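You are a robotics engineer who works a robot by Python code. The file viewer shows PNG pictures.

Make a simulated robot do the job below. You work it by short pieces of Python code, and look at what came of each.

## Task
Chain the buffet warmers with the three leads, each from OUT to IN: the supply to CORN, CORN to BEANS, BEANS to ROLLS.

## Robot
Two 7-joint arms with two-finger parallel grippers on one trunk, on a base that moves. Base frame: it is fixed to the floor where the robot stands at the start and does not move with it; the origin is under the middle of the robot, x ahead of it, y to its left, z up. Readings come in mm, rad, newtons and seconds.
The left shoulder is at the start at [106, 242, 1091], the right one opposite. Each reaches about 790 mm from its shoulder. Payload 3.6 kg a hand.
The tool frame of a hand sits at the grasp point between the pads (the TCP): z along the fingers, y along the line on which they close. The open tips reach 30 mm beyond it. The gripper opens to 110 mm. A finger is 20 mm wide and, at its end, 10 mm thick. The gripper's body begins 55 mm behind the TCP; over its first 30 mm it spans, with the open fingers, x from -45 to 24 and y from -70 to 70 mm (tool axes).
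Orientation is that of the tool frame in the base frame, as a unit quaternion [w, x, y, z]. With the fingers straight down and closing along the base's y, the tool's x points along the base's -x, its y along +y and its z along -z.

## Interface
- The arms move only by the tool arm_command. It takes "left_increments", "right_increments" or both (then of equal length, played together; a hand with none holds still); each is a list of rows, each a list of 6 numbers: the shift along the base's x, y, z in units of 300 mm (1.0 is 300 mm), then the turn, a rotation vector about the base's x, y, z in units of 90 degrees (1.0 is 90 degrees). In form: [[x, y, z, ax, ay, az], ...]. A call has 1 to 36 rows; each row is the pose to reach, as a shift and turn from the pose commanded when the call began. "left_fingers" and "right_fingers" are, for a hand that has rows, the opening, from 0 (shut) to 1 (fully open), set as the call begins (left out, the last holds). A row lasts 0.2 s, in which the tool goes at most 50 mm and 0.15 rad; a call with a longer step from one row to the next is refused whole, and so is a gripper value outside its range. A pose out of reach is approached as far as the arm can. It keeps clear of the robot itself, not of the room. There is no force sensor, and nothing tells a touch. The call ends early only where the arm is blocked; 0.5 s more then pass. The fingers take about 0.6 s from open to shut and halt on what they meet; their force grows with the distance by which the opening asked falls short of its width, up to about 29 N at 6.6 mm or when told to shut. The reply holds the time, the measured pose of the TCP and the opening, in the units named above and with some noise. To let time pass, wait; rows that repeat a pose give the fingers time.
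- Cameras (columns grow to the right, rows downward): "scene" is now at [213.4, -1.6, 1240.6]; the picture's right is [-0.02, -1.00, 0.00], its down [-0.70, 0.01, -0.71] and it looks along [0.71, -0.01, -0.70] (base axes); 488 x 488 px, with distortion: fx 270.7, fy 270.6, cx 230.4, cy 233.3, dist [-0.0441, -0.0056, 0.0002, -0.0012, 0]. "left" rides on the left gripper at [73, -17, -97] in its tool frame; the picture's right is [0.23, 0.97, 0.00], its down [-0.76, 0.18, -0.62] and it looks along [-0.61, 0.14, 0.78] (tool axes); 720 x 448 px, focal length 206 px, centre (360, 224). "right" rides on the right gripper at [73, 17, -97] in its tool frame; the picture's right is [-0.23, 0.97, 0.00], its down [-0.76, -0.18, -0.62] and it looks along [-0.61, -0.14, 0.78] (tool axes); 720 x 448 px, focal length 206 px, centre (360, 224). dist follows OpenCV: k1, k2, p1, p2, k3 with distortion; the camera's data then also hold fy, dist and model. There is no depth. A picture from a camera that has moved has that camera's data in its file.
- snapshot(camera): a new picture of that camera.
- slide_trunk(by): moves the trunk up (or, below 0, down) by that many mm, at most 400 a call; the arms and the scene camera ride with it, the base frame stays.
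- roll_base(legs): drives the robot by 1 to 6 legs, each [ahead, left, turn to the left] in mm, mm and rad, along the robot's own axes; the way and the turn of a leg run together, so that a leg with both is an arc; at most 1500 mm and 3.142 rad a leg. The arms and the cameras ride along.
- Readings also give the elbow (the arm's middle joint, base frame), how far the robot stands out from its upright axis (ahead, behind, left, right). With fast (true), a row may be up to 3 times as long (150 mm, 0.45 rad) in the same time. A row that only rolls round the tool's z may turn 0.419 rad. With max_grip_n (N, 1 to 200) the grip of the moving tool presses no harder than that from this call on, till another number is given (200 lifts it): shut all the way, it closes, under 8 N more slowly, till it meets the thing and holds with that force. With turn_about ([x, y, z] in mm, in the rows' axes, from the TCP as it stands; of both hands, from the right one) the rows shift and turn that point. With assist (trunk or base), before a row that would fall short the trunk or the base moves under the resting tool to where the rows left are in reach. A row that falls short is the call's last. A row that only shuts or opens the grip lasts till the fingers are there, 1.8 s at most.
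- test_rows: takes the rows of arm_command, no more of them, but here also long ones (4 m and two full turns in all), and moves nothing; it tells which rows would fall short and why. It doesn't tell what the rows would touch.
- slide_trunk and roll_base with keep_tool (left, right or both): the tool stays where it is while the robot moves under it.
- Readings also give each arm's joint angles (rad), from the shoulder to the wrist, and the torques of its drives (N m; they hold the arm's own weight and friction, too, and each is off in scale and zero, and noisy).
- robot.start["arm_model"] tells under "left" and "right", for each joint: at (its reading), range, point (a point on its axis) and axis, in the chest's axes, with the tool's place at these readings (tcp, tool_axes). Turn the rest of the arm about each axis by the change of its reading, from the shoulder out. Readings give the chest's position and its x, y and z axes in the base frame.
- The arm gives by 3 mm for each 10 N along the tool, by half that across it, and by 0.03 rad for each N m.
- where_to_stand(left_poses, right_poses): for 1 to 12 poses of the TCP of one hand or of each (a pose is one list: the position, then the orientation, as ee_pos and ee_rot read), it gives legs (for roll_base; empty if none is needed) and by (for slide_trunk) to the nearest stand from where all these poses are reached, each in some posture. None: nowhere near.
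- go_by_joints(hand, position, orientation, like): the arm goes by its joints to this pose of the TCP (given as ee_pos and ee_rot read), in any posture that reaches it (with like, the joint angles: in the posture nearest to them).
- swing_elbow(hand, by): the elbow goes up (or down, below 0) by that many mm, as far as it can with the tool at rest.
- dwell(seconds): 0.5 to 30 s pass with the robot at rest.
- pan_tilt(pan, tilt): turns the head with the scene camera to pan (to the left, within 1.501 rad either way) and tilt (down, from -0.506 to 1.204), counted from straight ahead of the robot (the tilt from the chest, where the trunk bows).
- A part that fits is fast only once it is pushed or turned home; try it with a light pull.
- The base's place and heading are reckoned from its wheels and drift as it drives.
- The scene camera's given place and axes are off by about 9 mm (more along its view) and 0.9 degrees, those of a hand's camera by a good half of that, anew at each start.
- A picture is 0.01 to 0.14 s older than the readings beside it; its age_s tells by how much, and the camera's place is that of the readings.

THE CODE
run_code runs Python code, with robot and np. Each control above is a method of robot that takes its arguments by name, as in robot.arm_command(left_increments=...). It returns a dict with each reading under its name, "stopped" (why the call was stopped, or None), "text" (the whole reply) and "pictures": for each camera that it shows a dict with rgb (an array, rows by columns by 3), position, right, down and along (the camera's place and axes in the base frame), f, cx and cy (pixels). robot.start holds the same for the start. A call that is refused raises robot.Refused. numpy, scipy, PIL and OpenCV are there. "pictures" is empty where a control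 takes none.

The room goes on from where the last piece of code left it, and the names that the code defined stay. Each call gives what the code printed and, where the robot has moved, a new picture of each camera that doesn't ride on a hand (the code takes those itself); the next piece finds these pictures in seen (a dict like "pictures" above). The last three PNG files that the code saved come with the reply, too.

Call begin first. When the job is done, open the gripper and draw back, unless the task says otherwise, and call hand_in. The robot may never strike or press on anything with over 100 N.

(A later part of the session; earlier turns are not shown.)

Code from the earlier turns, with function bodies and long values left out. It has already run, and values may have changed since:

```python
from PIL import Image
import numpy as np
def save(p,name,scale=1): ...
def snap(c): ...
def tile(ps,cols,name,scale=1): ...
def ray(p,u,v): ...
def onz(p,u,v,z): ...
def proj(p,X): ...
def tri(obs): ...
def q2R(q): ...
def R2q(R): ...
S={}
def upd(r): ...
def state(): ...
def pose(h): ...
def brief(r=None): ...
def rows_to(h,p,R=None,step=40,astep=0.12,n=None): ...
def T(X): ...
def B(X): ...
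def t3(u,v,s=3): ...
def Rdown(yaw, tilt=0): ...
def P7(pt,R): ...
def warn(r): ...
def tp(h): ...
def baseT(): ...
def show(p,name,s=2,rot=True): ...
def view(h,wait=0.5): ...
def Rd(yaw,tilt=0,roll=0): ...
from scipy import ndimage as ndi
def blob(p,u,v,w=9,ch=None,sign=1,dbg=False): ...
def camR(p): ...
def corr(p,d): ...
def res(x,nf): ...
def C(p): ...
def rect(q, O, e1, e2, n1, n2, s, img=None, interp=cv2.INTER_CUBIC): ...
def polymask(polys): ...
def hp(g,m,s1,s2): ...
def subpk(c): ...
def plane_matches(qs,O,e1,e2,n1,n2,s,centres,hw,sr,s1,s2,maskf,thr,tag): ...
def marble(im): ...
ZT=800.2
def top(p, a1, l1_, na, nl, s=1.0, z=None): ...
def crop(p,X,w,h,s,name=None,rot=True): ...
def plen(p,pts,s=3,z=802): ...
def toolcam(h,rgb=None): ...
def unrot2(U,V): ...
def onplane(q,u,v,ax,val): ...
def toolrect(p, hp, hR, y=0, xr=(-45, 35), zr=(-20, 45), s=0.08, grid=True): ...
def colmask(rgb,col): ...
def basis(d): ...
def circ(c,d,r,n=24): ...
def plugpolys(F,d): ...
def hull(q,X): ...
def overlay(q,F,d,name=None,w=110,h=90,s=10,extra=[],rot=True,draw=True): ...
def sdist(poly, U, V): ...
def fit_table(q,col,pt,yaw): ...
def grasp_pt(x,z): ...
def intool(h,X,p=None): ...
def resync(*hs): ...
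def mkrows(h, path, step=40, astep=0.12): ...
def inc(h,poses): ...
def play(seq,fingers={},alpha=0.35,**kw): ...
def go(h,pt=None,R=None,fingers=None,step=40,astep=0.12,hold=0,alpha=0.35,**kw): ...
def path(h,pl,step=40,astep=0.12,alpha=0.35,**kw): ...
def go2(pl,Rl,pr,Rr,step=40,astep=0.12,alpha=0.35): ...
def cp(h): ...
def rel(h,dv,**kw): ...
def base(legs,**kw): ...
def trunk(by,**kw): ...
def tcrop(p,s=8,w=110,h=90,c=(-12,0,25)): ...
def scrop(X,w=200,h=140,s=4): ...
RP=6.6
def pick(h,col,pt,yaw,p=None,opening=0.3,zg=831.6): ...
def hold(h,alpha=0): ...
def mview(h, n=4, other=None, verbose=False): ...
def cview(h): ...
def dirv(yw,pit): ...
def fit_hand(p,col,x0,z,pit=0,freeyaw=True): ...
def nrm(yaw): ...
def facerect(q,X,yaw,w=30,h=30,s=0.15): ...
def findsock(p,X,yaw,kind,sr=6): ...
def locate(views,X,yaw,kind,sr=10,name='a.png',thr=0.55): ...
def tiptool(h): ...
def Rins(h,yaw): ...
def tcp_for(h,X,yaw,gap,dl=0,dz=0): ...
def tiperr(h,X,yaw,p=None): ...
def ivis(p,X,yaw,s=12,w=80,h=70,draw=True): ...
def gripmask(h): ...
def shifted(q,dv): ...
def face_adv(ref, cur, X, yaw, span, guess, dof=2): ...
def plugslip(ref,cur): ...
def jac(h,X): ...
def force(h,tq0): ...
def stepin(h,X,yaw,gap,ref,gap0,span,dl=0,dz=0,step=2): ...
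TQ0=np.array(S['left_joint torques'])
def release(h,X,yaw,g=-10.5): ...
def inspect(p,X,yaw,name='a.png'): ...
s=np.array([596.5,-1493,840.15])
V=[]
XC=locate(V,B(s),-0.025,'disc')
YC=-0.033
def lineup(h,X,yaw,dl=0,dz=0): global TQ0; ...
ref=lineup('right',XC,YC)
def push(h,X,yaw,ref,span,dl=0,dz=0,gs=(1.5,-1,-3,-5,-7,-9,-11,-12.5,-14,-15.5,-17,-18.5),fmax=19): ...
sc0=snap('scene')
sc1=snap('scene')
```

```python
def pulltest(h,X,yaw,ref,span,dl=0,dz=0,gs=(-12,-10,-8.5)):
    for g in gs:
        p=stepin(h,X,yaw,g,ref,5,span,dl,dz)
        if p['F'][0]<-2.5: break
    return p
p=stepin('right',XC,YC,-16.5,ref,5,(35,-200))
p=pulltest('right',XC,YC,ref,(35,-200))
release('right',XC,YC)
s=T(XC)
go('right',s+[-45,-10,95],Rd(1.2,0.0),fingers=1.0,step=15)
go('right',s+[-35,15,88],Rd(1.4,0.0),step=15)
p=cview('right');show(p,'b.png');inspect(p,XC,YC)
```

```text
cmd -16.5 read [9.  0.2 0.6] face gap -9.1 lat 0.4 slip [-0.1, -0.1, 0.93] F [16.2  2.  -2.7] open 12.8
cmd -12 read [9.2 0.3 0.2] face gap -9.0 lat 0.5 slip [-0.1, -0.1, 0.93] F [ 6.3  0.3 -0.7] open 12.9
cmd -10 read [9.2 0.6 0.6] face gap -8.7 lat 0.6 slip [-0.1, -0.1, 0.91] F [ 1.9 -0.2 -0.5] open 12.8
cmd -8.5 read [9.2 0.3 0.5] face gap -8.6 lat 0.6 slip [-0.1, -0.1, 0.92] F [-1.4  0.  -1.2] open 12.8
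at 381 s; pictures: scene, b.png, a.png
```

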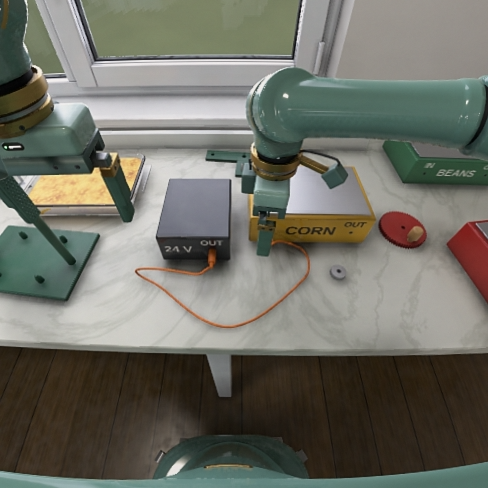

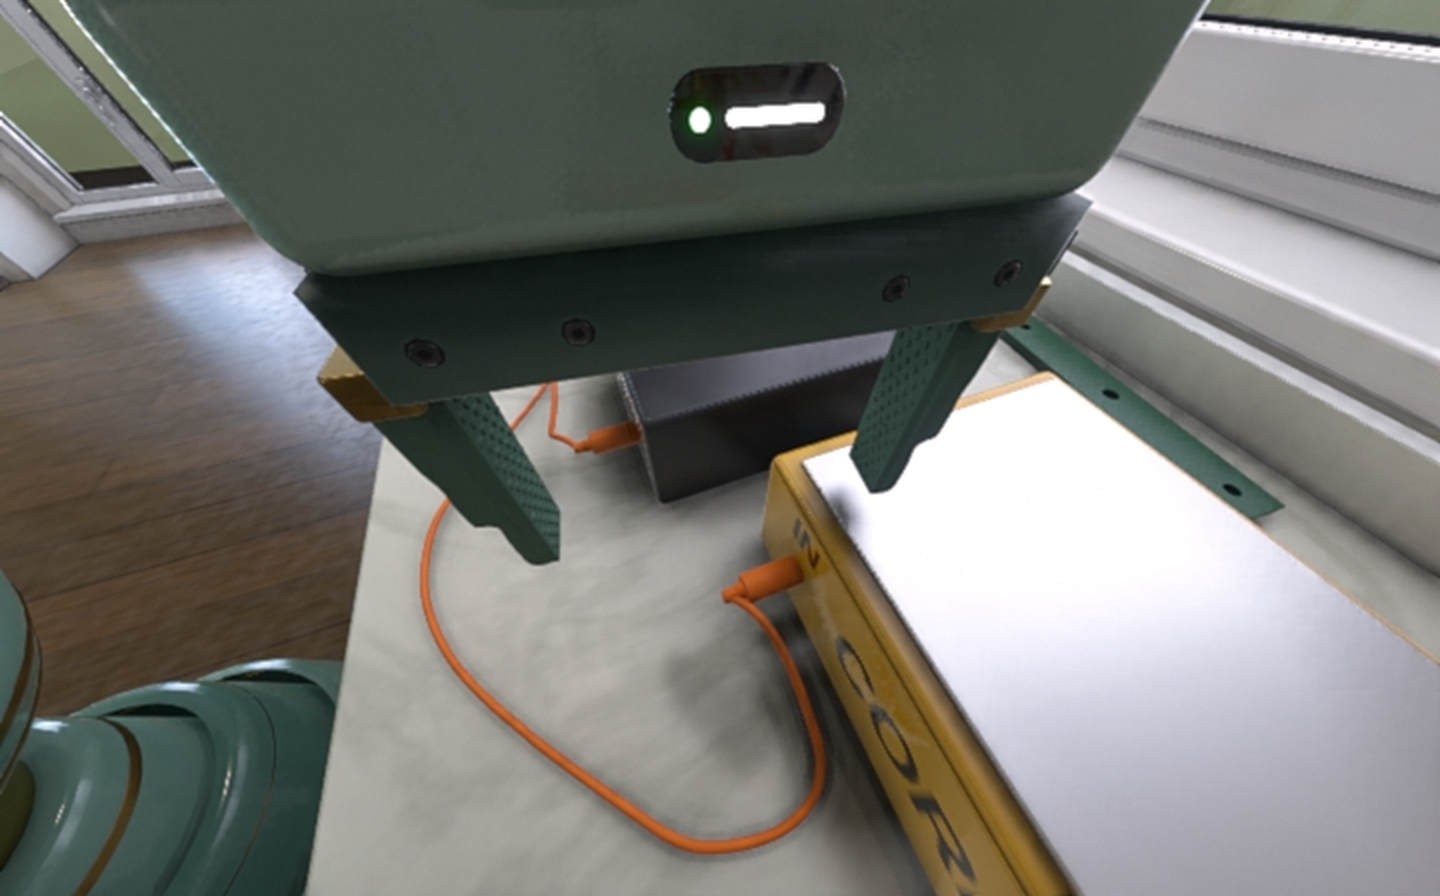

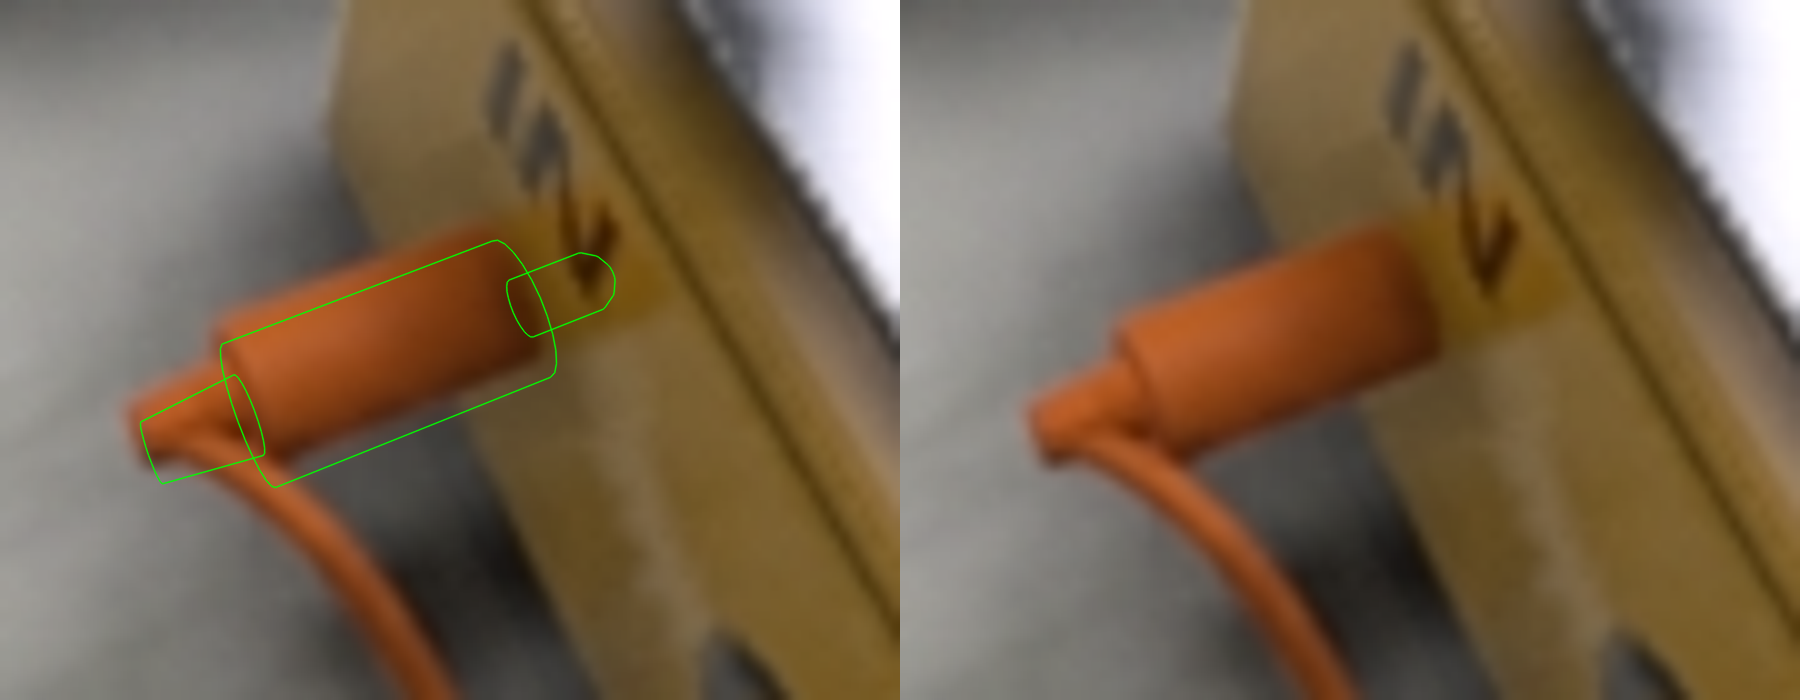

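```python
rel('right',[0,-10,60],step=15)
bl=baseT()[0][1]
go2([420,bl+250,1110],Rd(0),[420,bl-300,1110],Rd(0),step=30)
upd(robot.pan_tilt(pan=-0.3,tilt=0.8));done1=snap('scene')
base([[0,1070,0]])
upd(robot.pan_tilt(pan=0,tilt=0.8))
sv=snap('scene');Image.fromarray(top(sv,1000,150,650,950,0.7,z=806)).save('a.png');print(S['chest position'])
```

```text
base (array([  52.41, -325.13]), 0.0050000000000000044)
[213.3, -278.6, 1135.4]
at 395 s; pictures: scene, a.png
```

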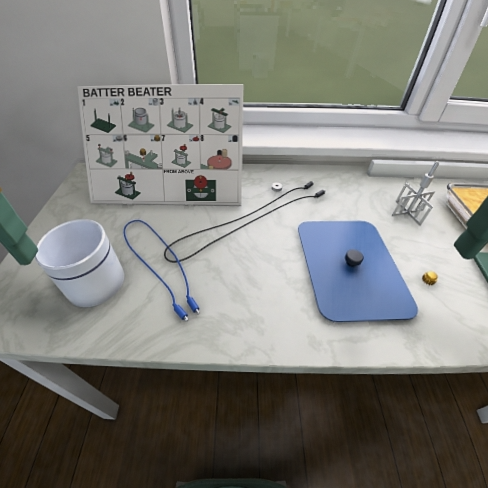

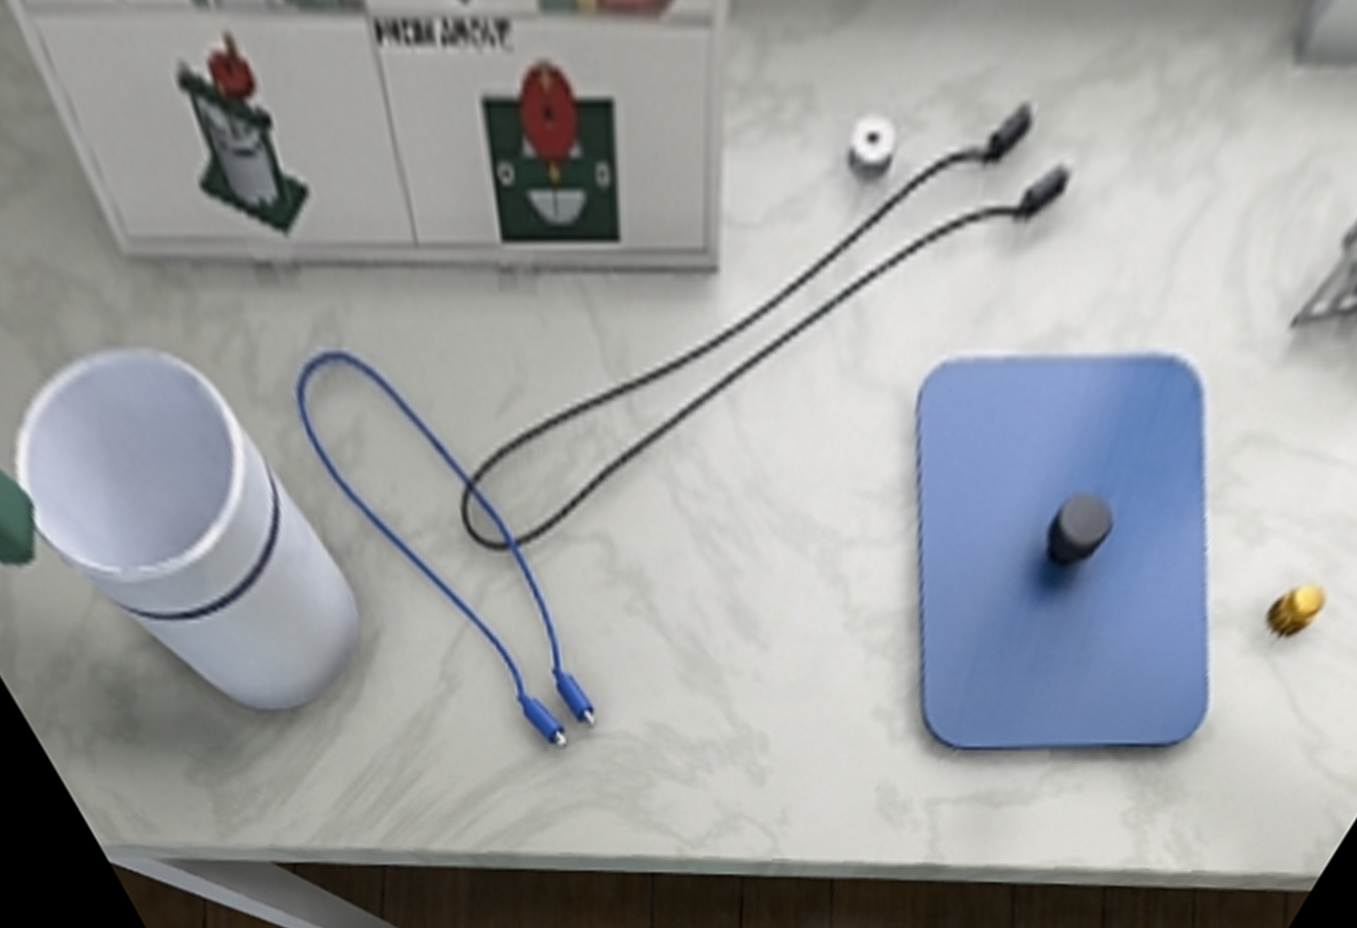

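```python
LEADCOL='blue'
go('left',[480,-260,1060],Rd(-1.3),fingers=0.7)
go('left',[470,-250,960],Rd(-2.52))
go('left',[480,-240,885],Rd(-2.52),step=20)
h1=cview('left');show(h1,'a.png');brief()
Image.fromarray(top(h1,570,-160,130,160,0.2,z=ZT+RP)).save('b.png')
```

```text
t 402.1 stopped None base [142.3, -297.0, 0.292]
  left [527.6, -94.8, 885.0] [0.001, 0.898, 0.439, -0.001] open 77.0 q [1.477, 0.51, -1.431, 2.0, 2.03, -2.058, -0.365]
  right [570.8, -481.8, 1109.0] [0.001, -0.146, 0.989, 0.003] open 109.8 q [2.74, 1.185, -2.039, 2.222, 2.843, -2.133, 1.726]
at 402 s; pictures: scene, a.png, b.png
```

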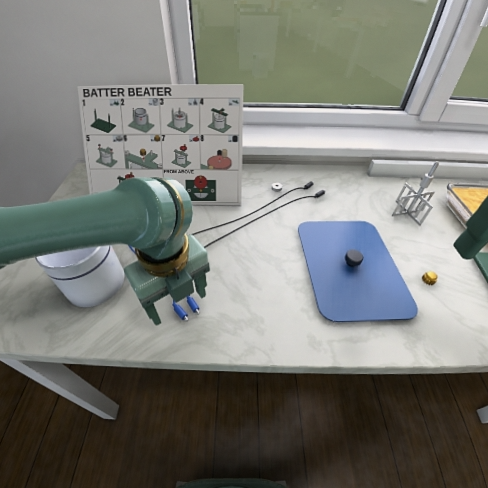

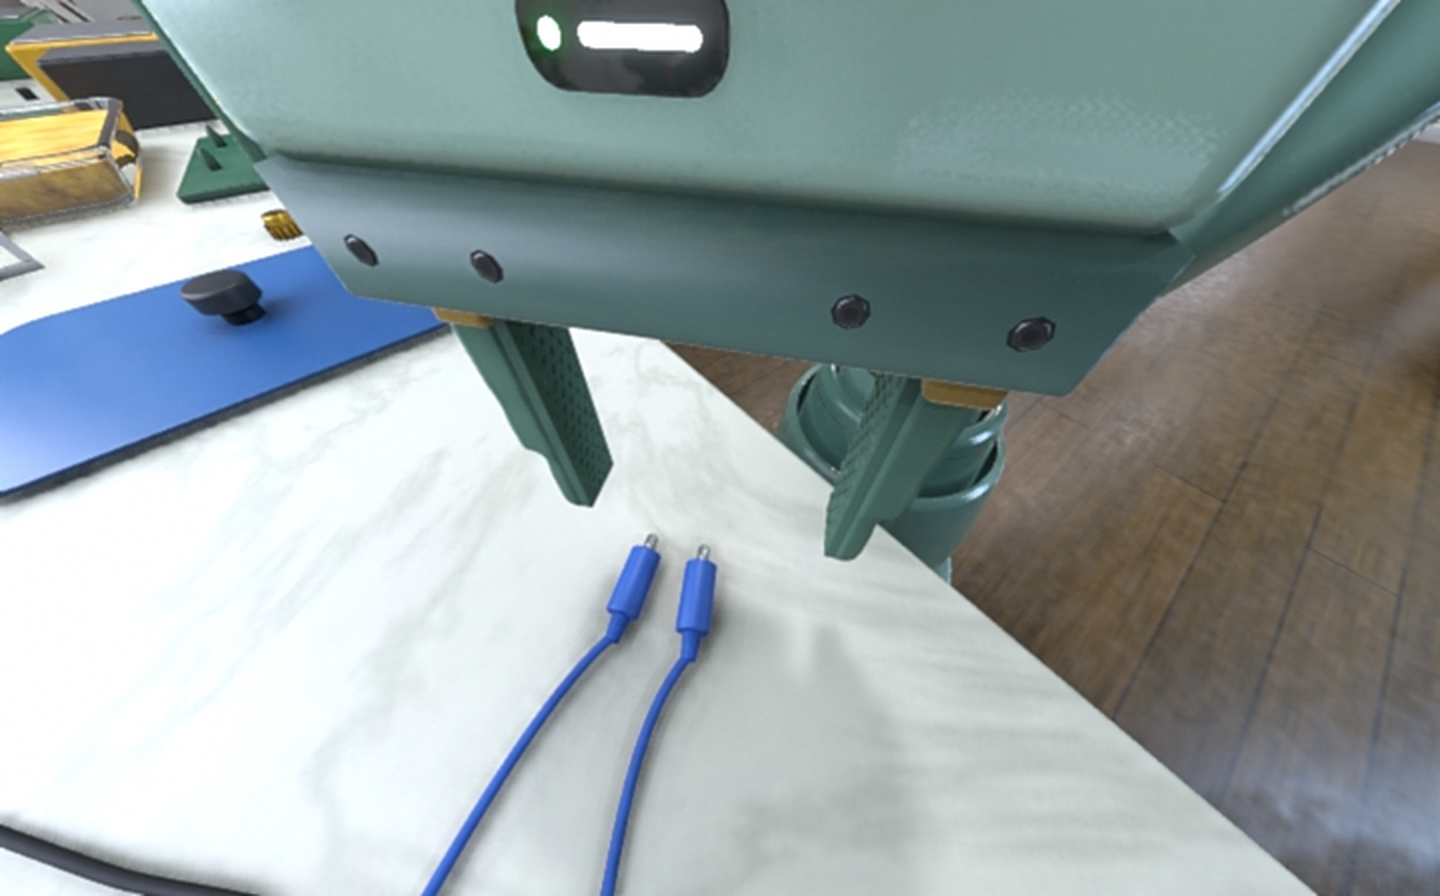

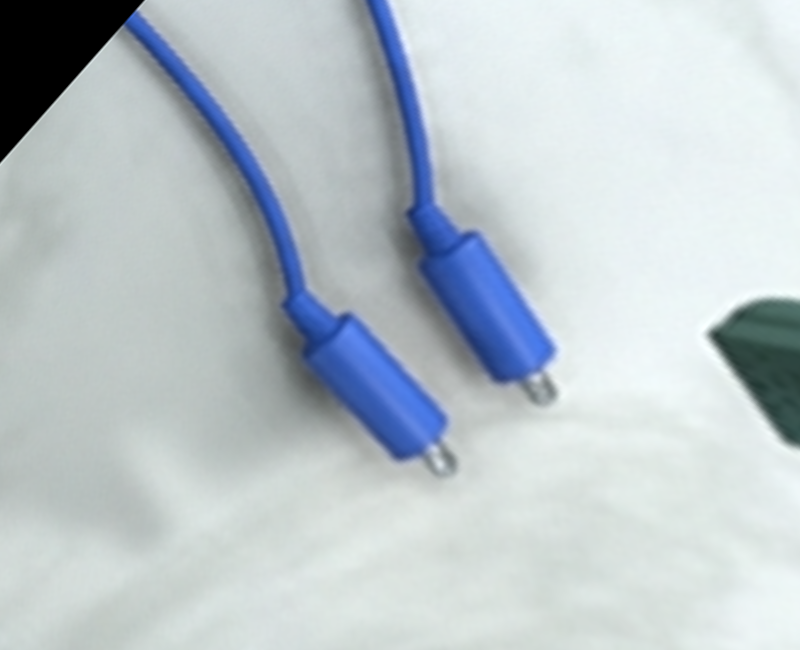

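```python
GB=17.5
gL=pick('left','blue',np.array([482.4,-243.6]),-2.41,h1,opening=0.175)
```

```text
fit [ 482.85 -244.05   -2.39] 0.06414339022684032
fit [ 482.35 -243.74   -2.4 ] 0.0991457847590391 [-17.33  -1.56  41.93]
[ 495.32 -231.9   831.1 ] [ 495.42 -231.99  831.43]
fit [ 483.25 -243.27   -2.41] 0.17018849867034652 [-16.83   0.18  24.24]
[ 495.78 -231.72  831.  ] 12.6
12.6
at 409 s; pictures: scene, a.png
```

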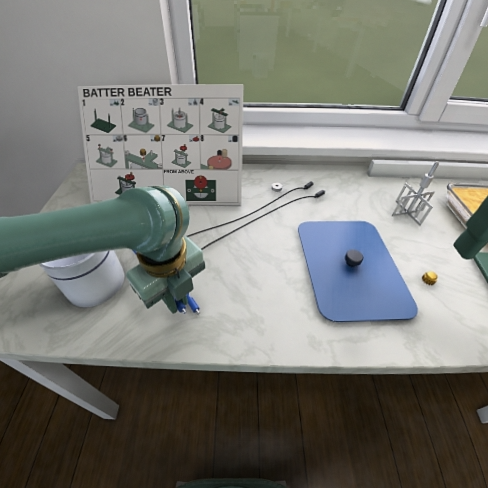

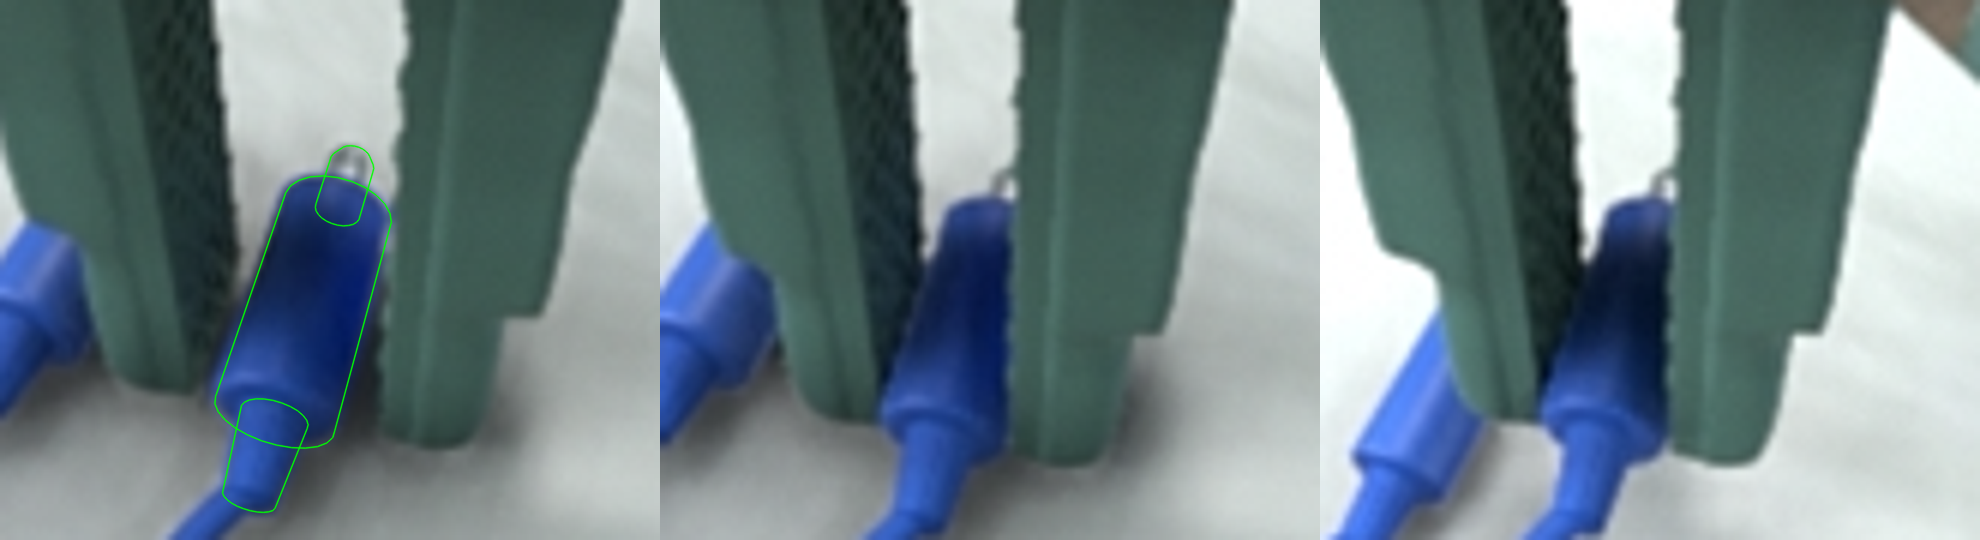

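```python
path('left',[([520,-230,960],None),([580,-200,1060],Rd(-1.3)),([620,-170,1110],Rd(0))],step=20,astep=0.1)
upd(robot.pan_tilt(pan=0.2,tilt=0.9))
fr=[]
for dz in(120,70,70,60):
    trunk(dz);fr.append(scrop([650,-230,802]))
tile(fr,2,'a.png');print(tp('left'),S['left_opening'])
```

```text
chest [  88.76 -325.96 1253.1 ]
chest [  73.09 -327.48 1325.9 ]
chest [  64.13 -326.4  1393.6 ]
chest [  58.1  -327.75 1454.7 ]
[ 620.14 -168.23 1430.9 ] 12.6
at 425 s; pictures: scene, a.png
```

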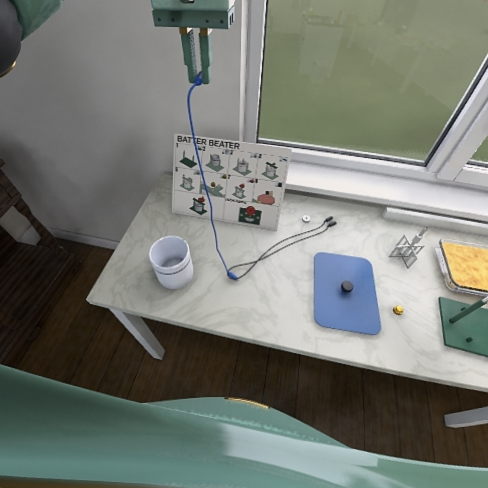

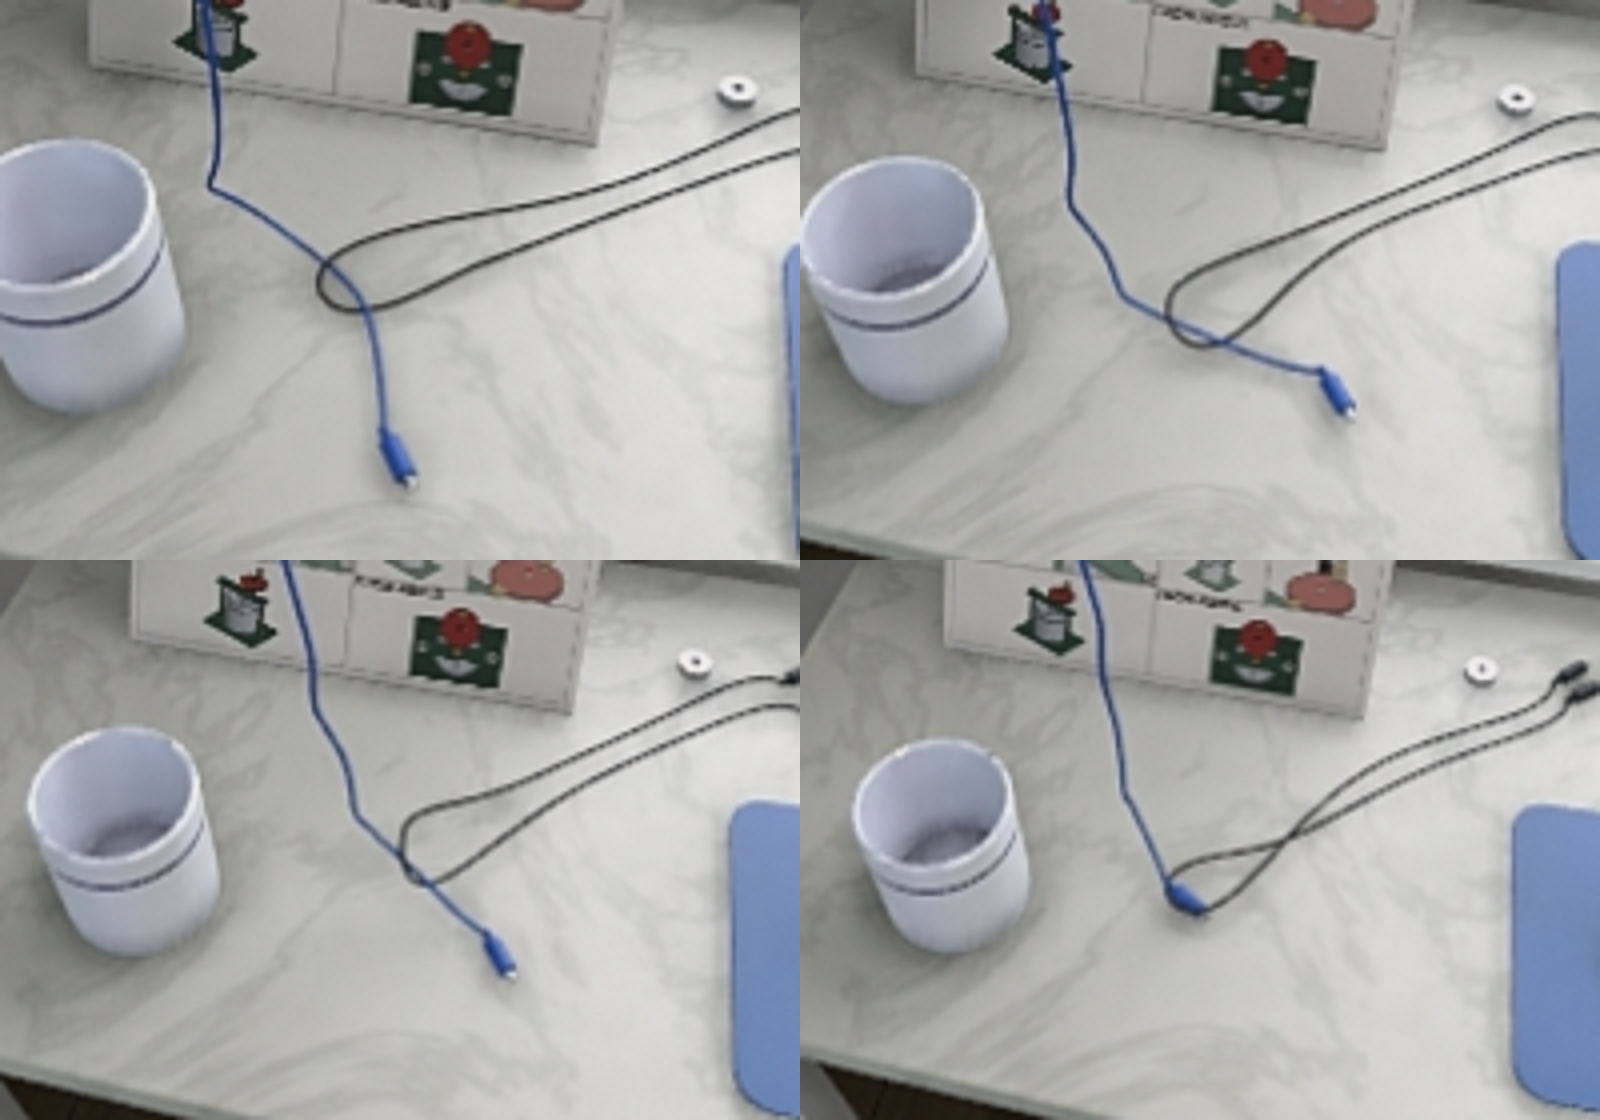

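```python
fr=[]
for dz in(25,25,25,25):
    trunk(dz);fr.append(scrop([650,-280,802]))
tile(fr,2,'a.png');print(tp('left'),S['left_opening'])
```

```text
chest [  59.37 -328.02 1478.5 ]
chest [  56.45 -327.68 1504.2 ]
chest [  56.67 -327.64 1527.9 ]
chest [  54.85 -327.11 1553.5 ]
[ 620.01 -169.75 1531.1 ] 12.6
at 433 s; pictures: scene, a.png
```

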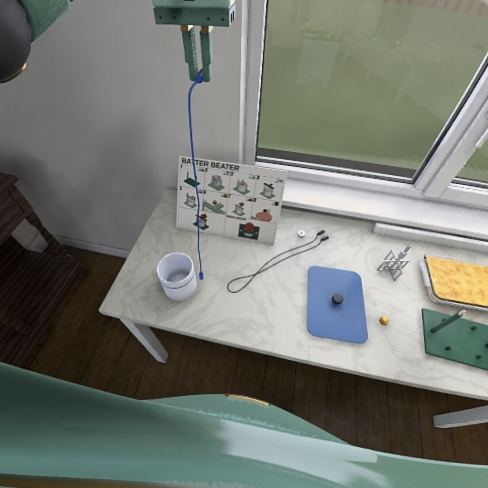

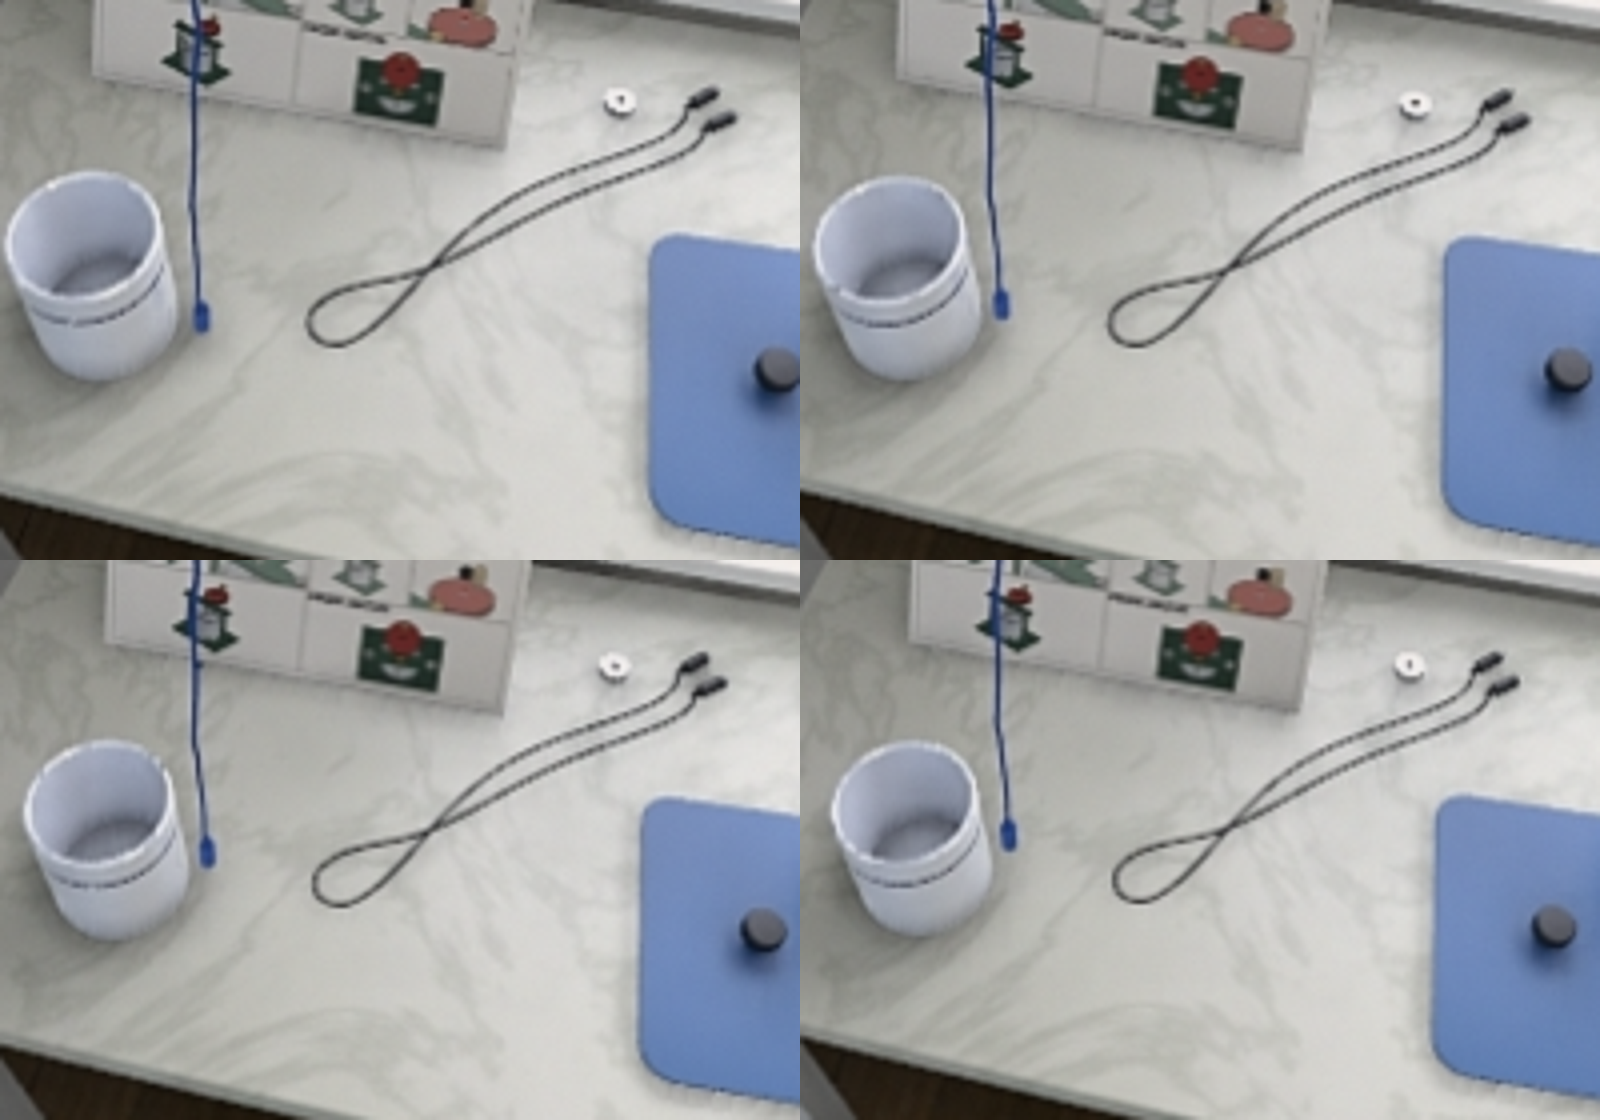

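```python
go('left',[610,-240,1500],step=8)
base([[0,-140,0]])
upd(robot.dwell(seconds=3))
lv=view('left',0);rv=view('right',0)
def findplug(p,X,col,r=30):
    q=C(p);u,v=proj(q,X)[0];m=colmask(p['rgb'],col);m=ndi.gaussian_filter(m,1.5)
    V_,U_=np.mgrid[:448,:720];m=m*(np.hypot(U_-u,V_-v)<r)
    iy,ix=np.unravel_index(np.argmax(m),m.shape);return q,ix,iy
X0_=B(cp('left')+[-42,19,-630])
X,e=tri([findplug(lv,X0_,'blue',18),findplug(rv,X0_,'blue',18)]);print(T(X),e,cp('left'))
tile([crop(lv,X,160,120,5),crop(rv,X,160,120,5)],2,'a.png')
```

```text
base (array([  58.32, -465.13]), 0.0010000000000000009)
[ 579.2  -333.23  886.03] [2.4, 2.4] [ 609.48 -378.51 1499.1 ]
at 443 s; pictures: scene, a.png
```

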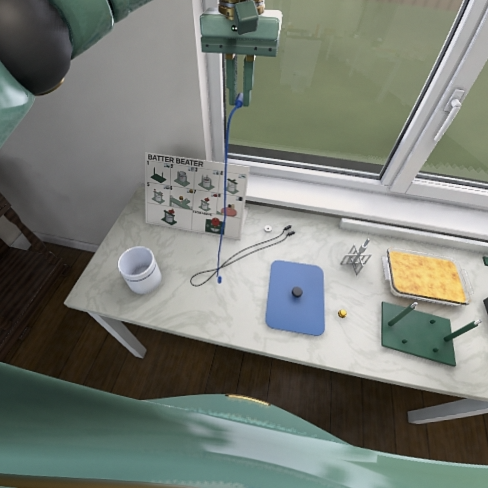

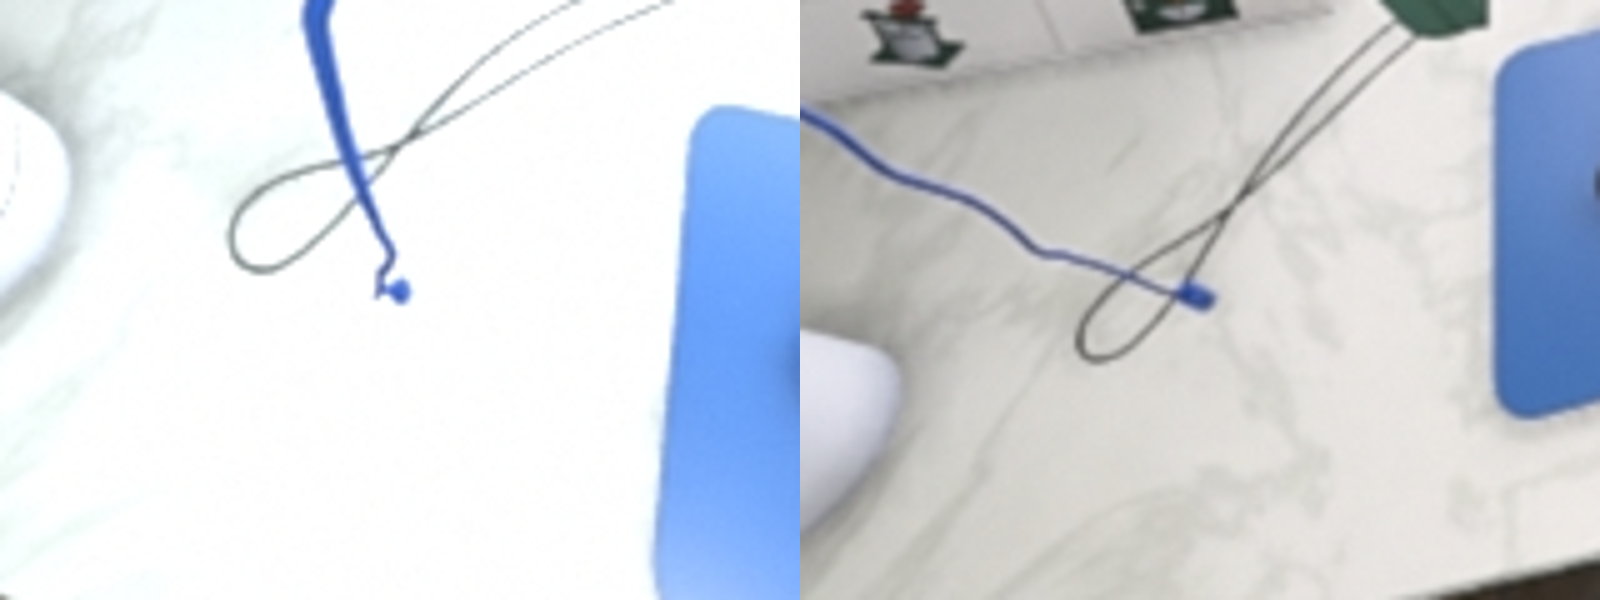

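```python
rel('left',[5,-20,-66],step=6)
fr=[scrop([560,-380,802],160,140)]
rel('left',[-90,0,-35],step=12);fr.append(scrop([560,-380,802],160,140))
rel('left',[-40,10,-60],step=12);fr.append(scrop([560,-380,802],160,140))
tile(fr,3,'a.png');print(tp('left'))
```

```text
[ 484.01 -389.96 1338.7 ]
at 453 s; pictures: scene, a.png
```

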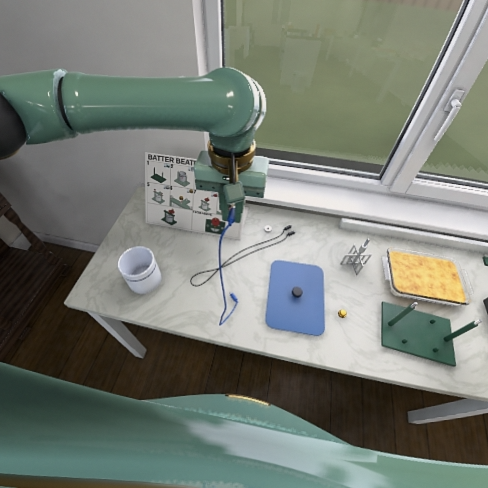

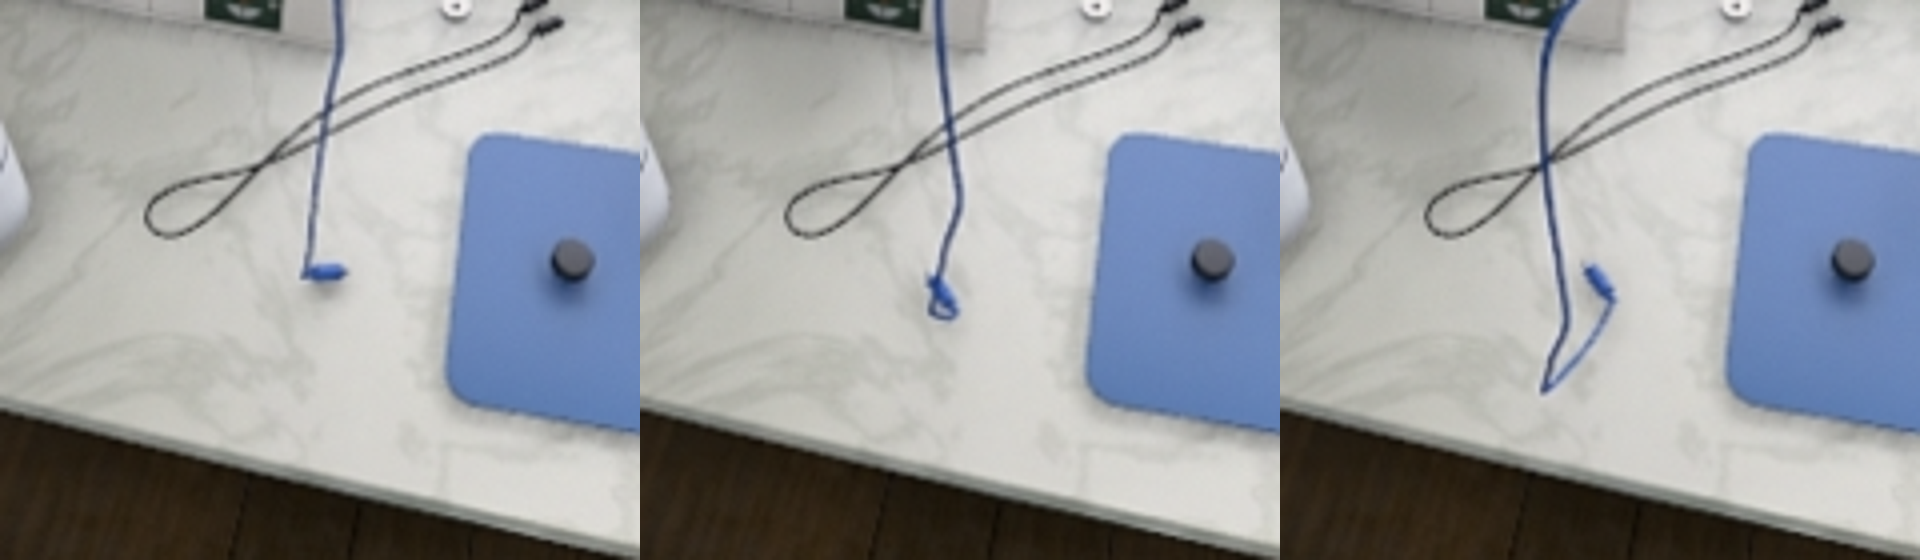

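```python
trunk(-90)
base([[0,130,0]])
trunk(-170,keep_tool='left')
go('left',[500,-190,1230],step=10)
trunk(-140)
upd(robot.pan_tilt(pan=0,tilt=0.8))
sv=snap('scene');Image.fromarray(top(sv,700,-150,320,400,0.4,z=806)).save('a.png');print(tp('left'),tp('right'))
```

```text
chest [  58.16 -466.02 1462.4 ]
base (array([  54.41, -333.54]), 0.0)
chest [  80.89 -335.31 1293.6 ]
chest [ 120.06 -336.13 1153.1 ]
[ 500.56 -189.76 1091.6 ] [ 411.53 -634.13 1130.  ]
at 467 s; pictures: scene, a.png
```

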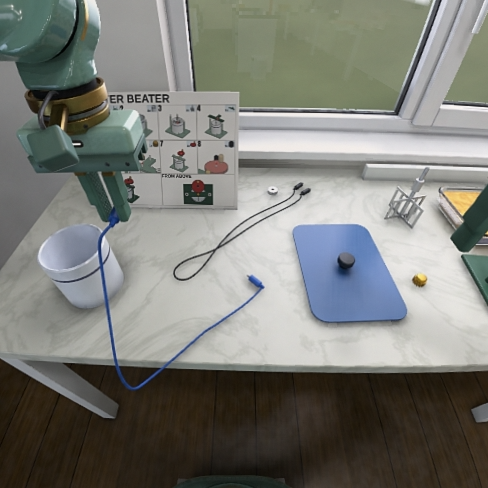

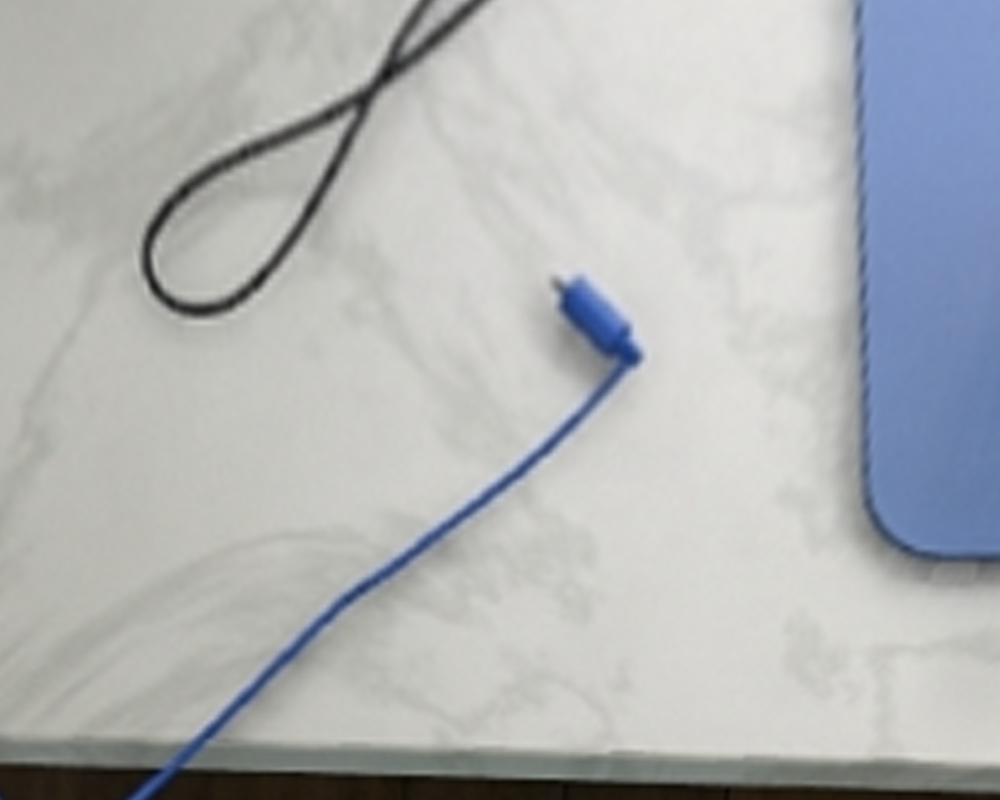

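```python
go('right',[530,-450,1000],Rd(0.2),fingers=0.8)
go('right',[560,-410,875],Rd(-0.5,0.3),step=20)
hs=cview('right')
go('right',[572,-395,885],Rd(0.8),step=20)
h1=cview('right')
x,(F,d),e=fit_table(C(h1),'blue',[582,-381],0.8);print(x,e)
tile([overlay(C(h1),F,d,s=8),overlay(C(hs),F,d,s=8)],2,'a.png');show(hs,'b.png')
```

```text
[ 579.77 -382.53    0.77] 0.08856359048760408
at 475 s; pictures: scene, a.png, b.png
```

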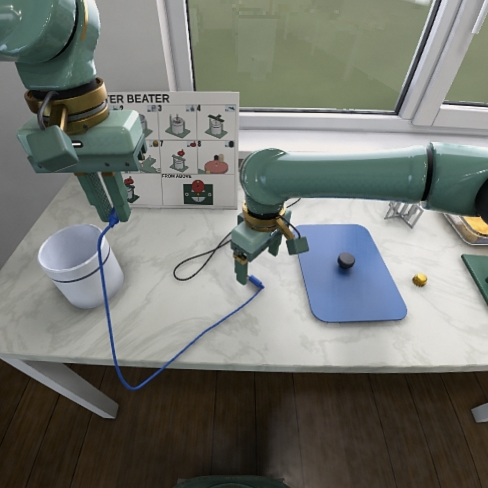

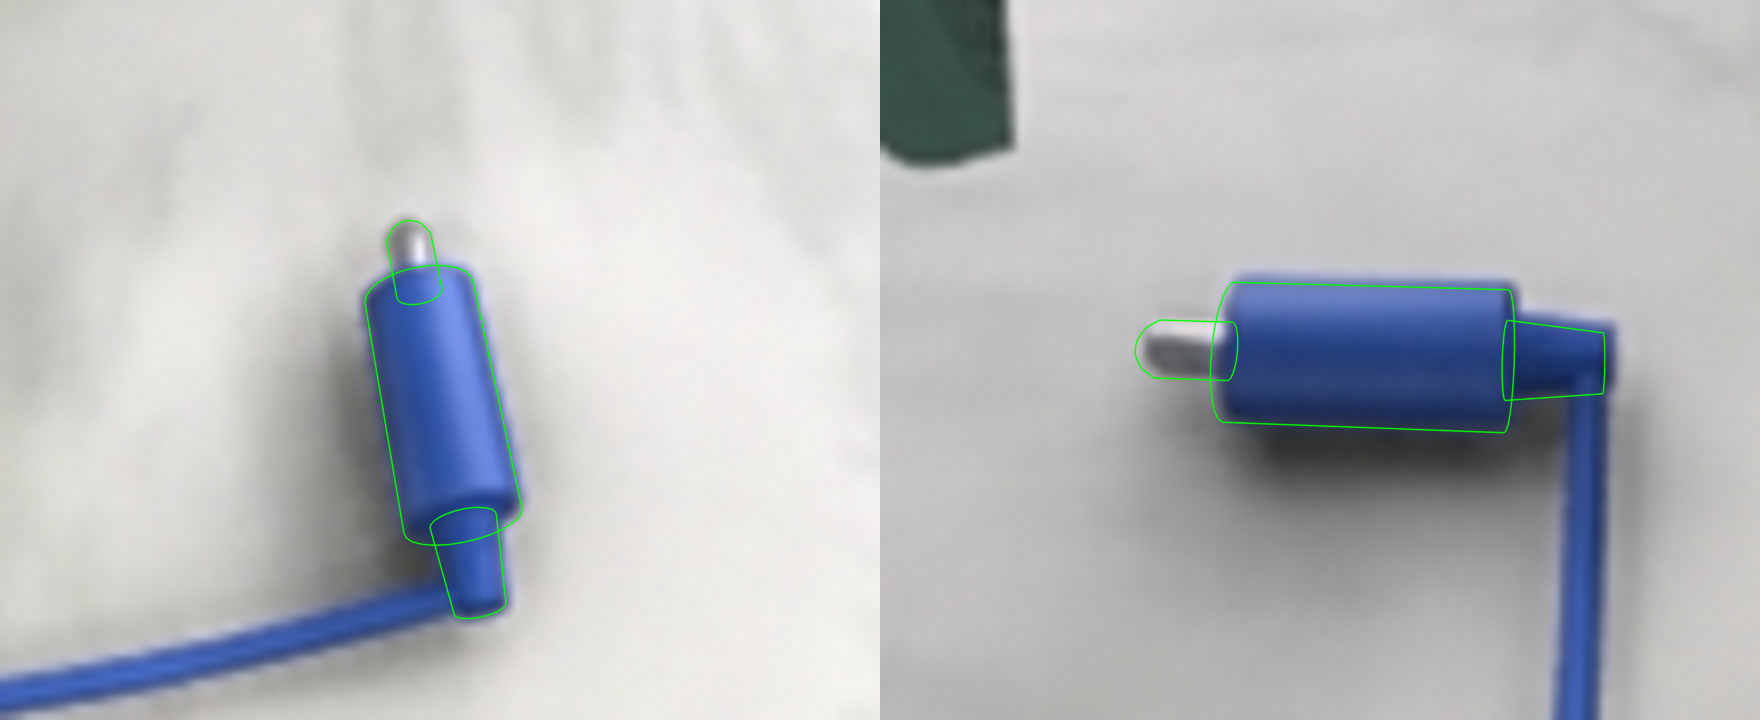

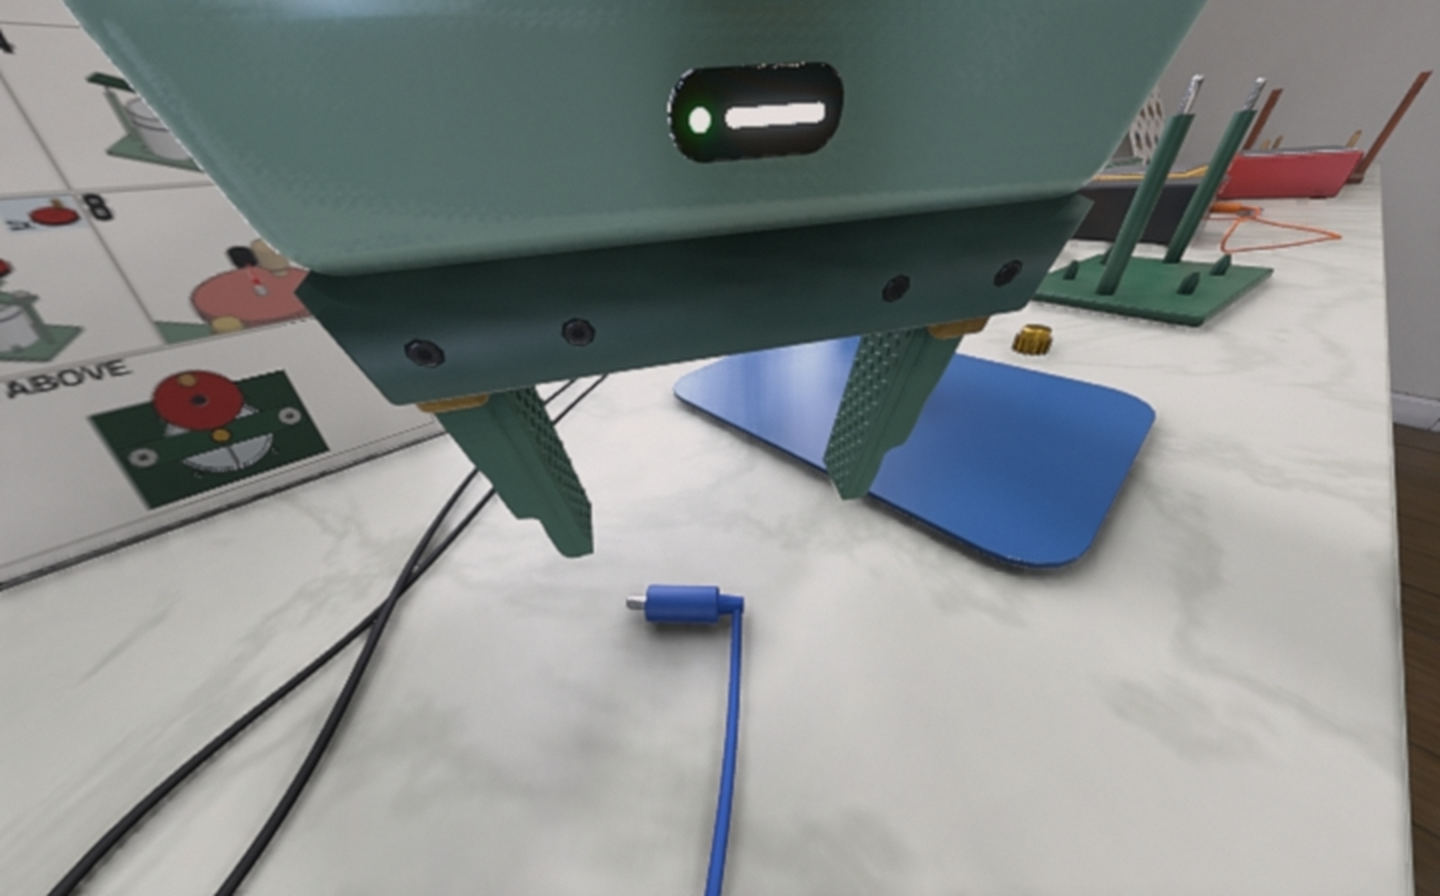

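```python
gR=pick('right','blue',x[:2],x[2],h1)
```

```text
fit [ 579.77 -382.55    0.77] 0.09353434047686601
fit [ 578.58 -382.07    0.77] 0.10467220920101335 [-17.87  -0.83  42.48]
[ 566.08 -395.21  832.8 ] [ 566.41 -394.72  832.02]
fit [ 578.8  -382.99    0.78] 0.10465794295754659 [-17.7    0.08  25.99]
[ 566.24 -395.36  832.7 ] 12.4
12.4
at 482 s; pictures: scene, a.png
```

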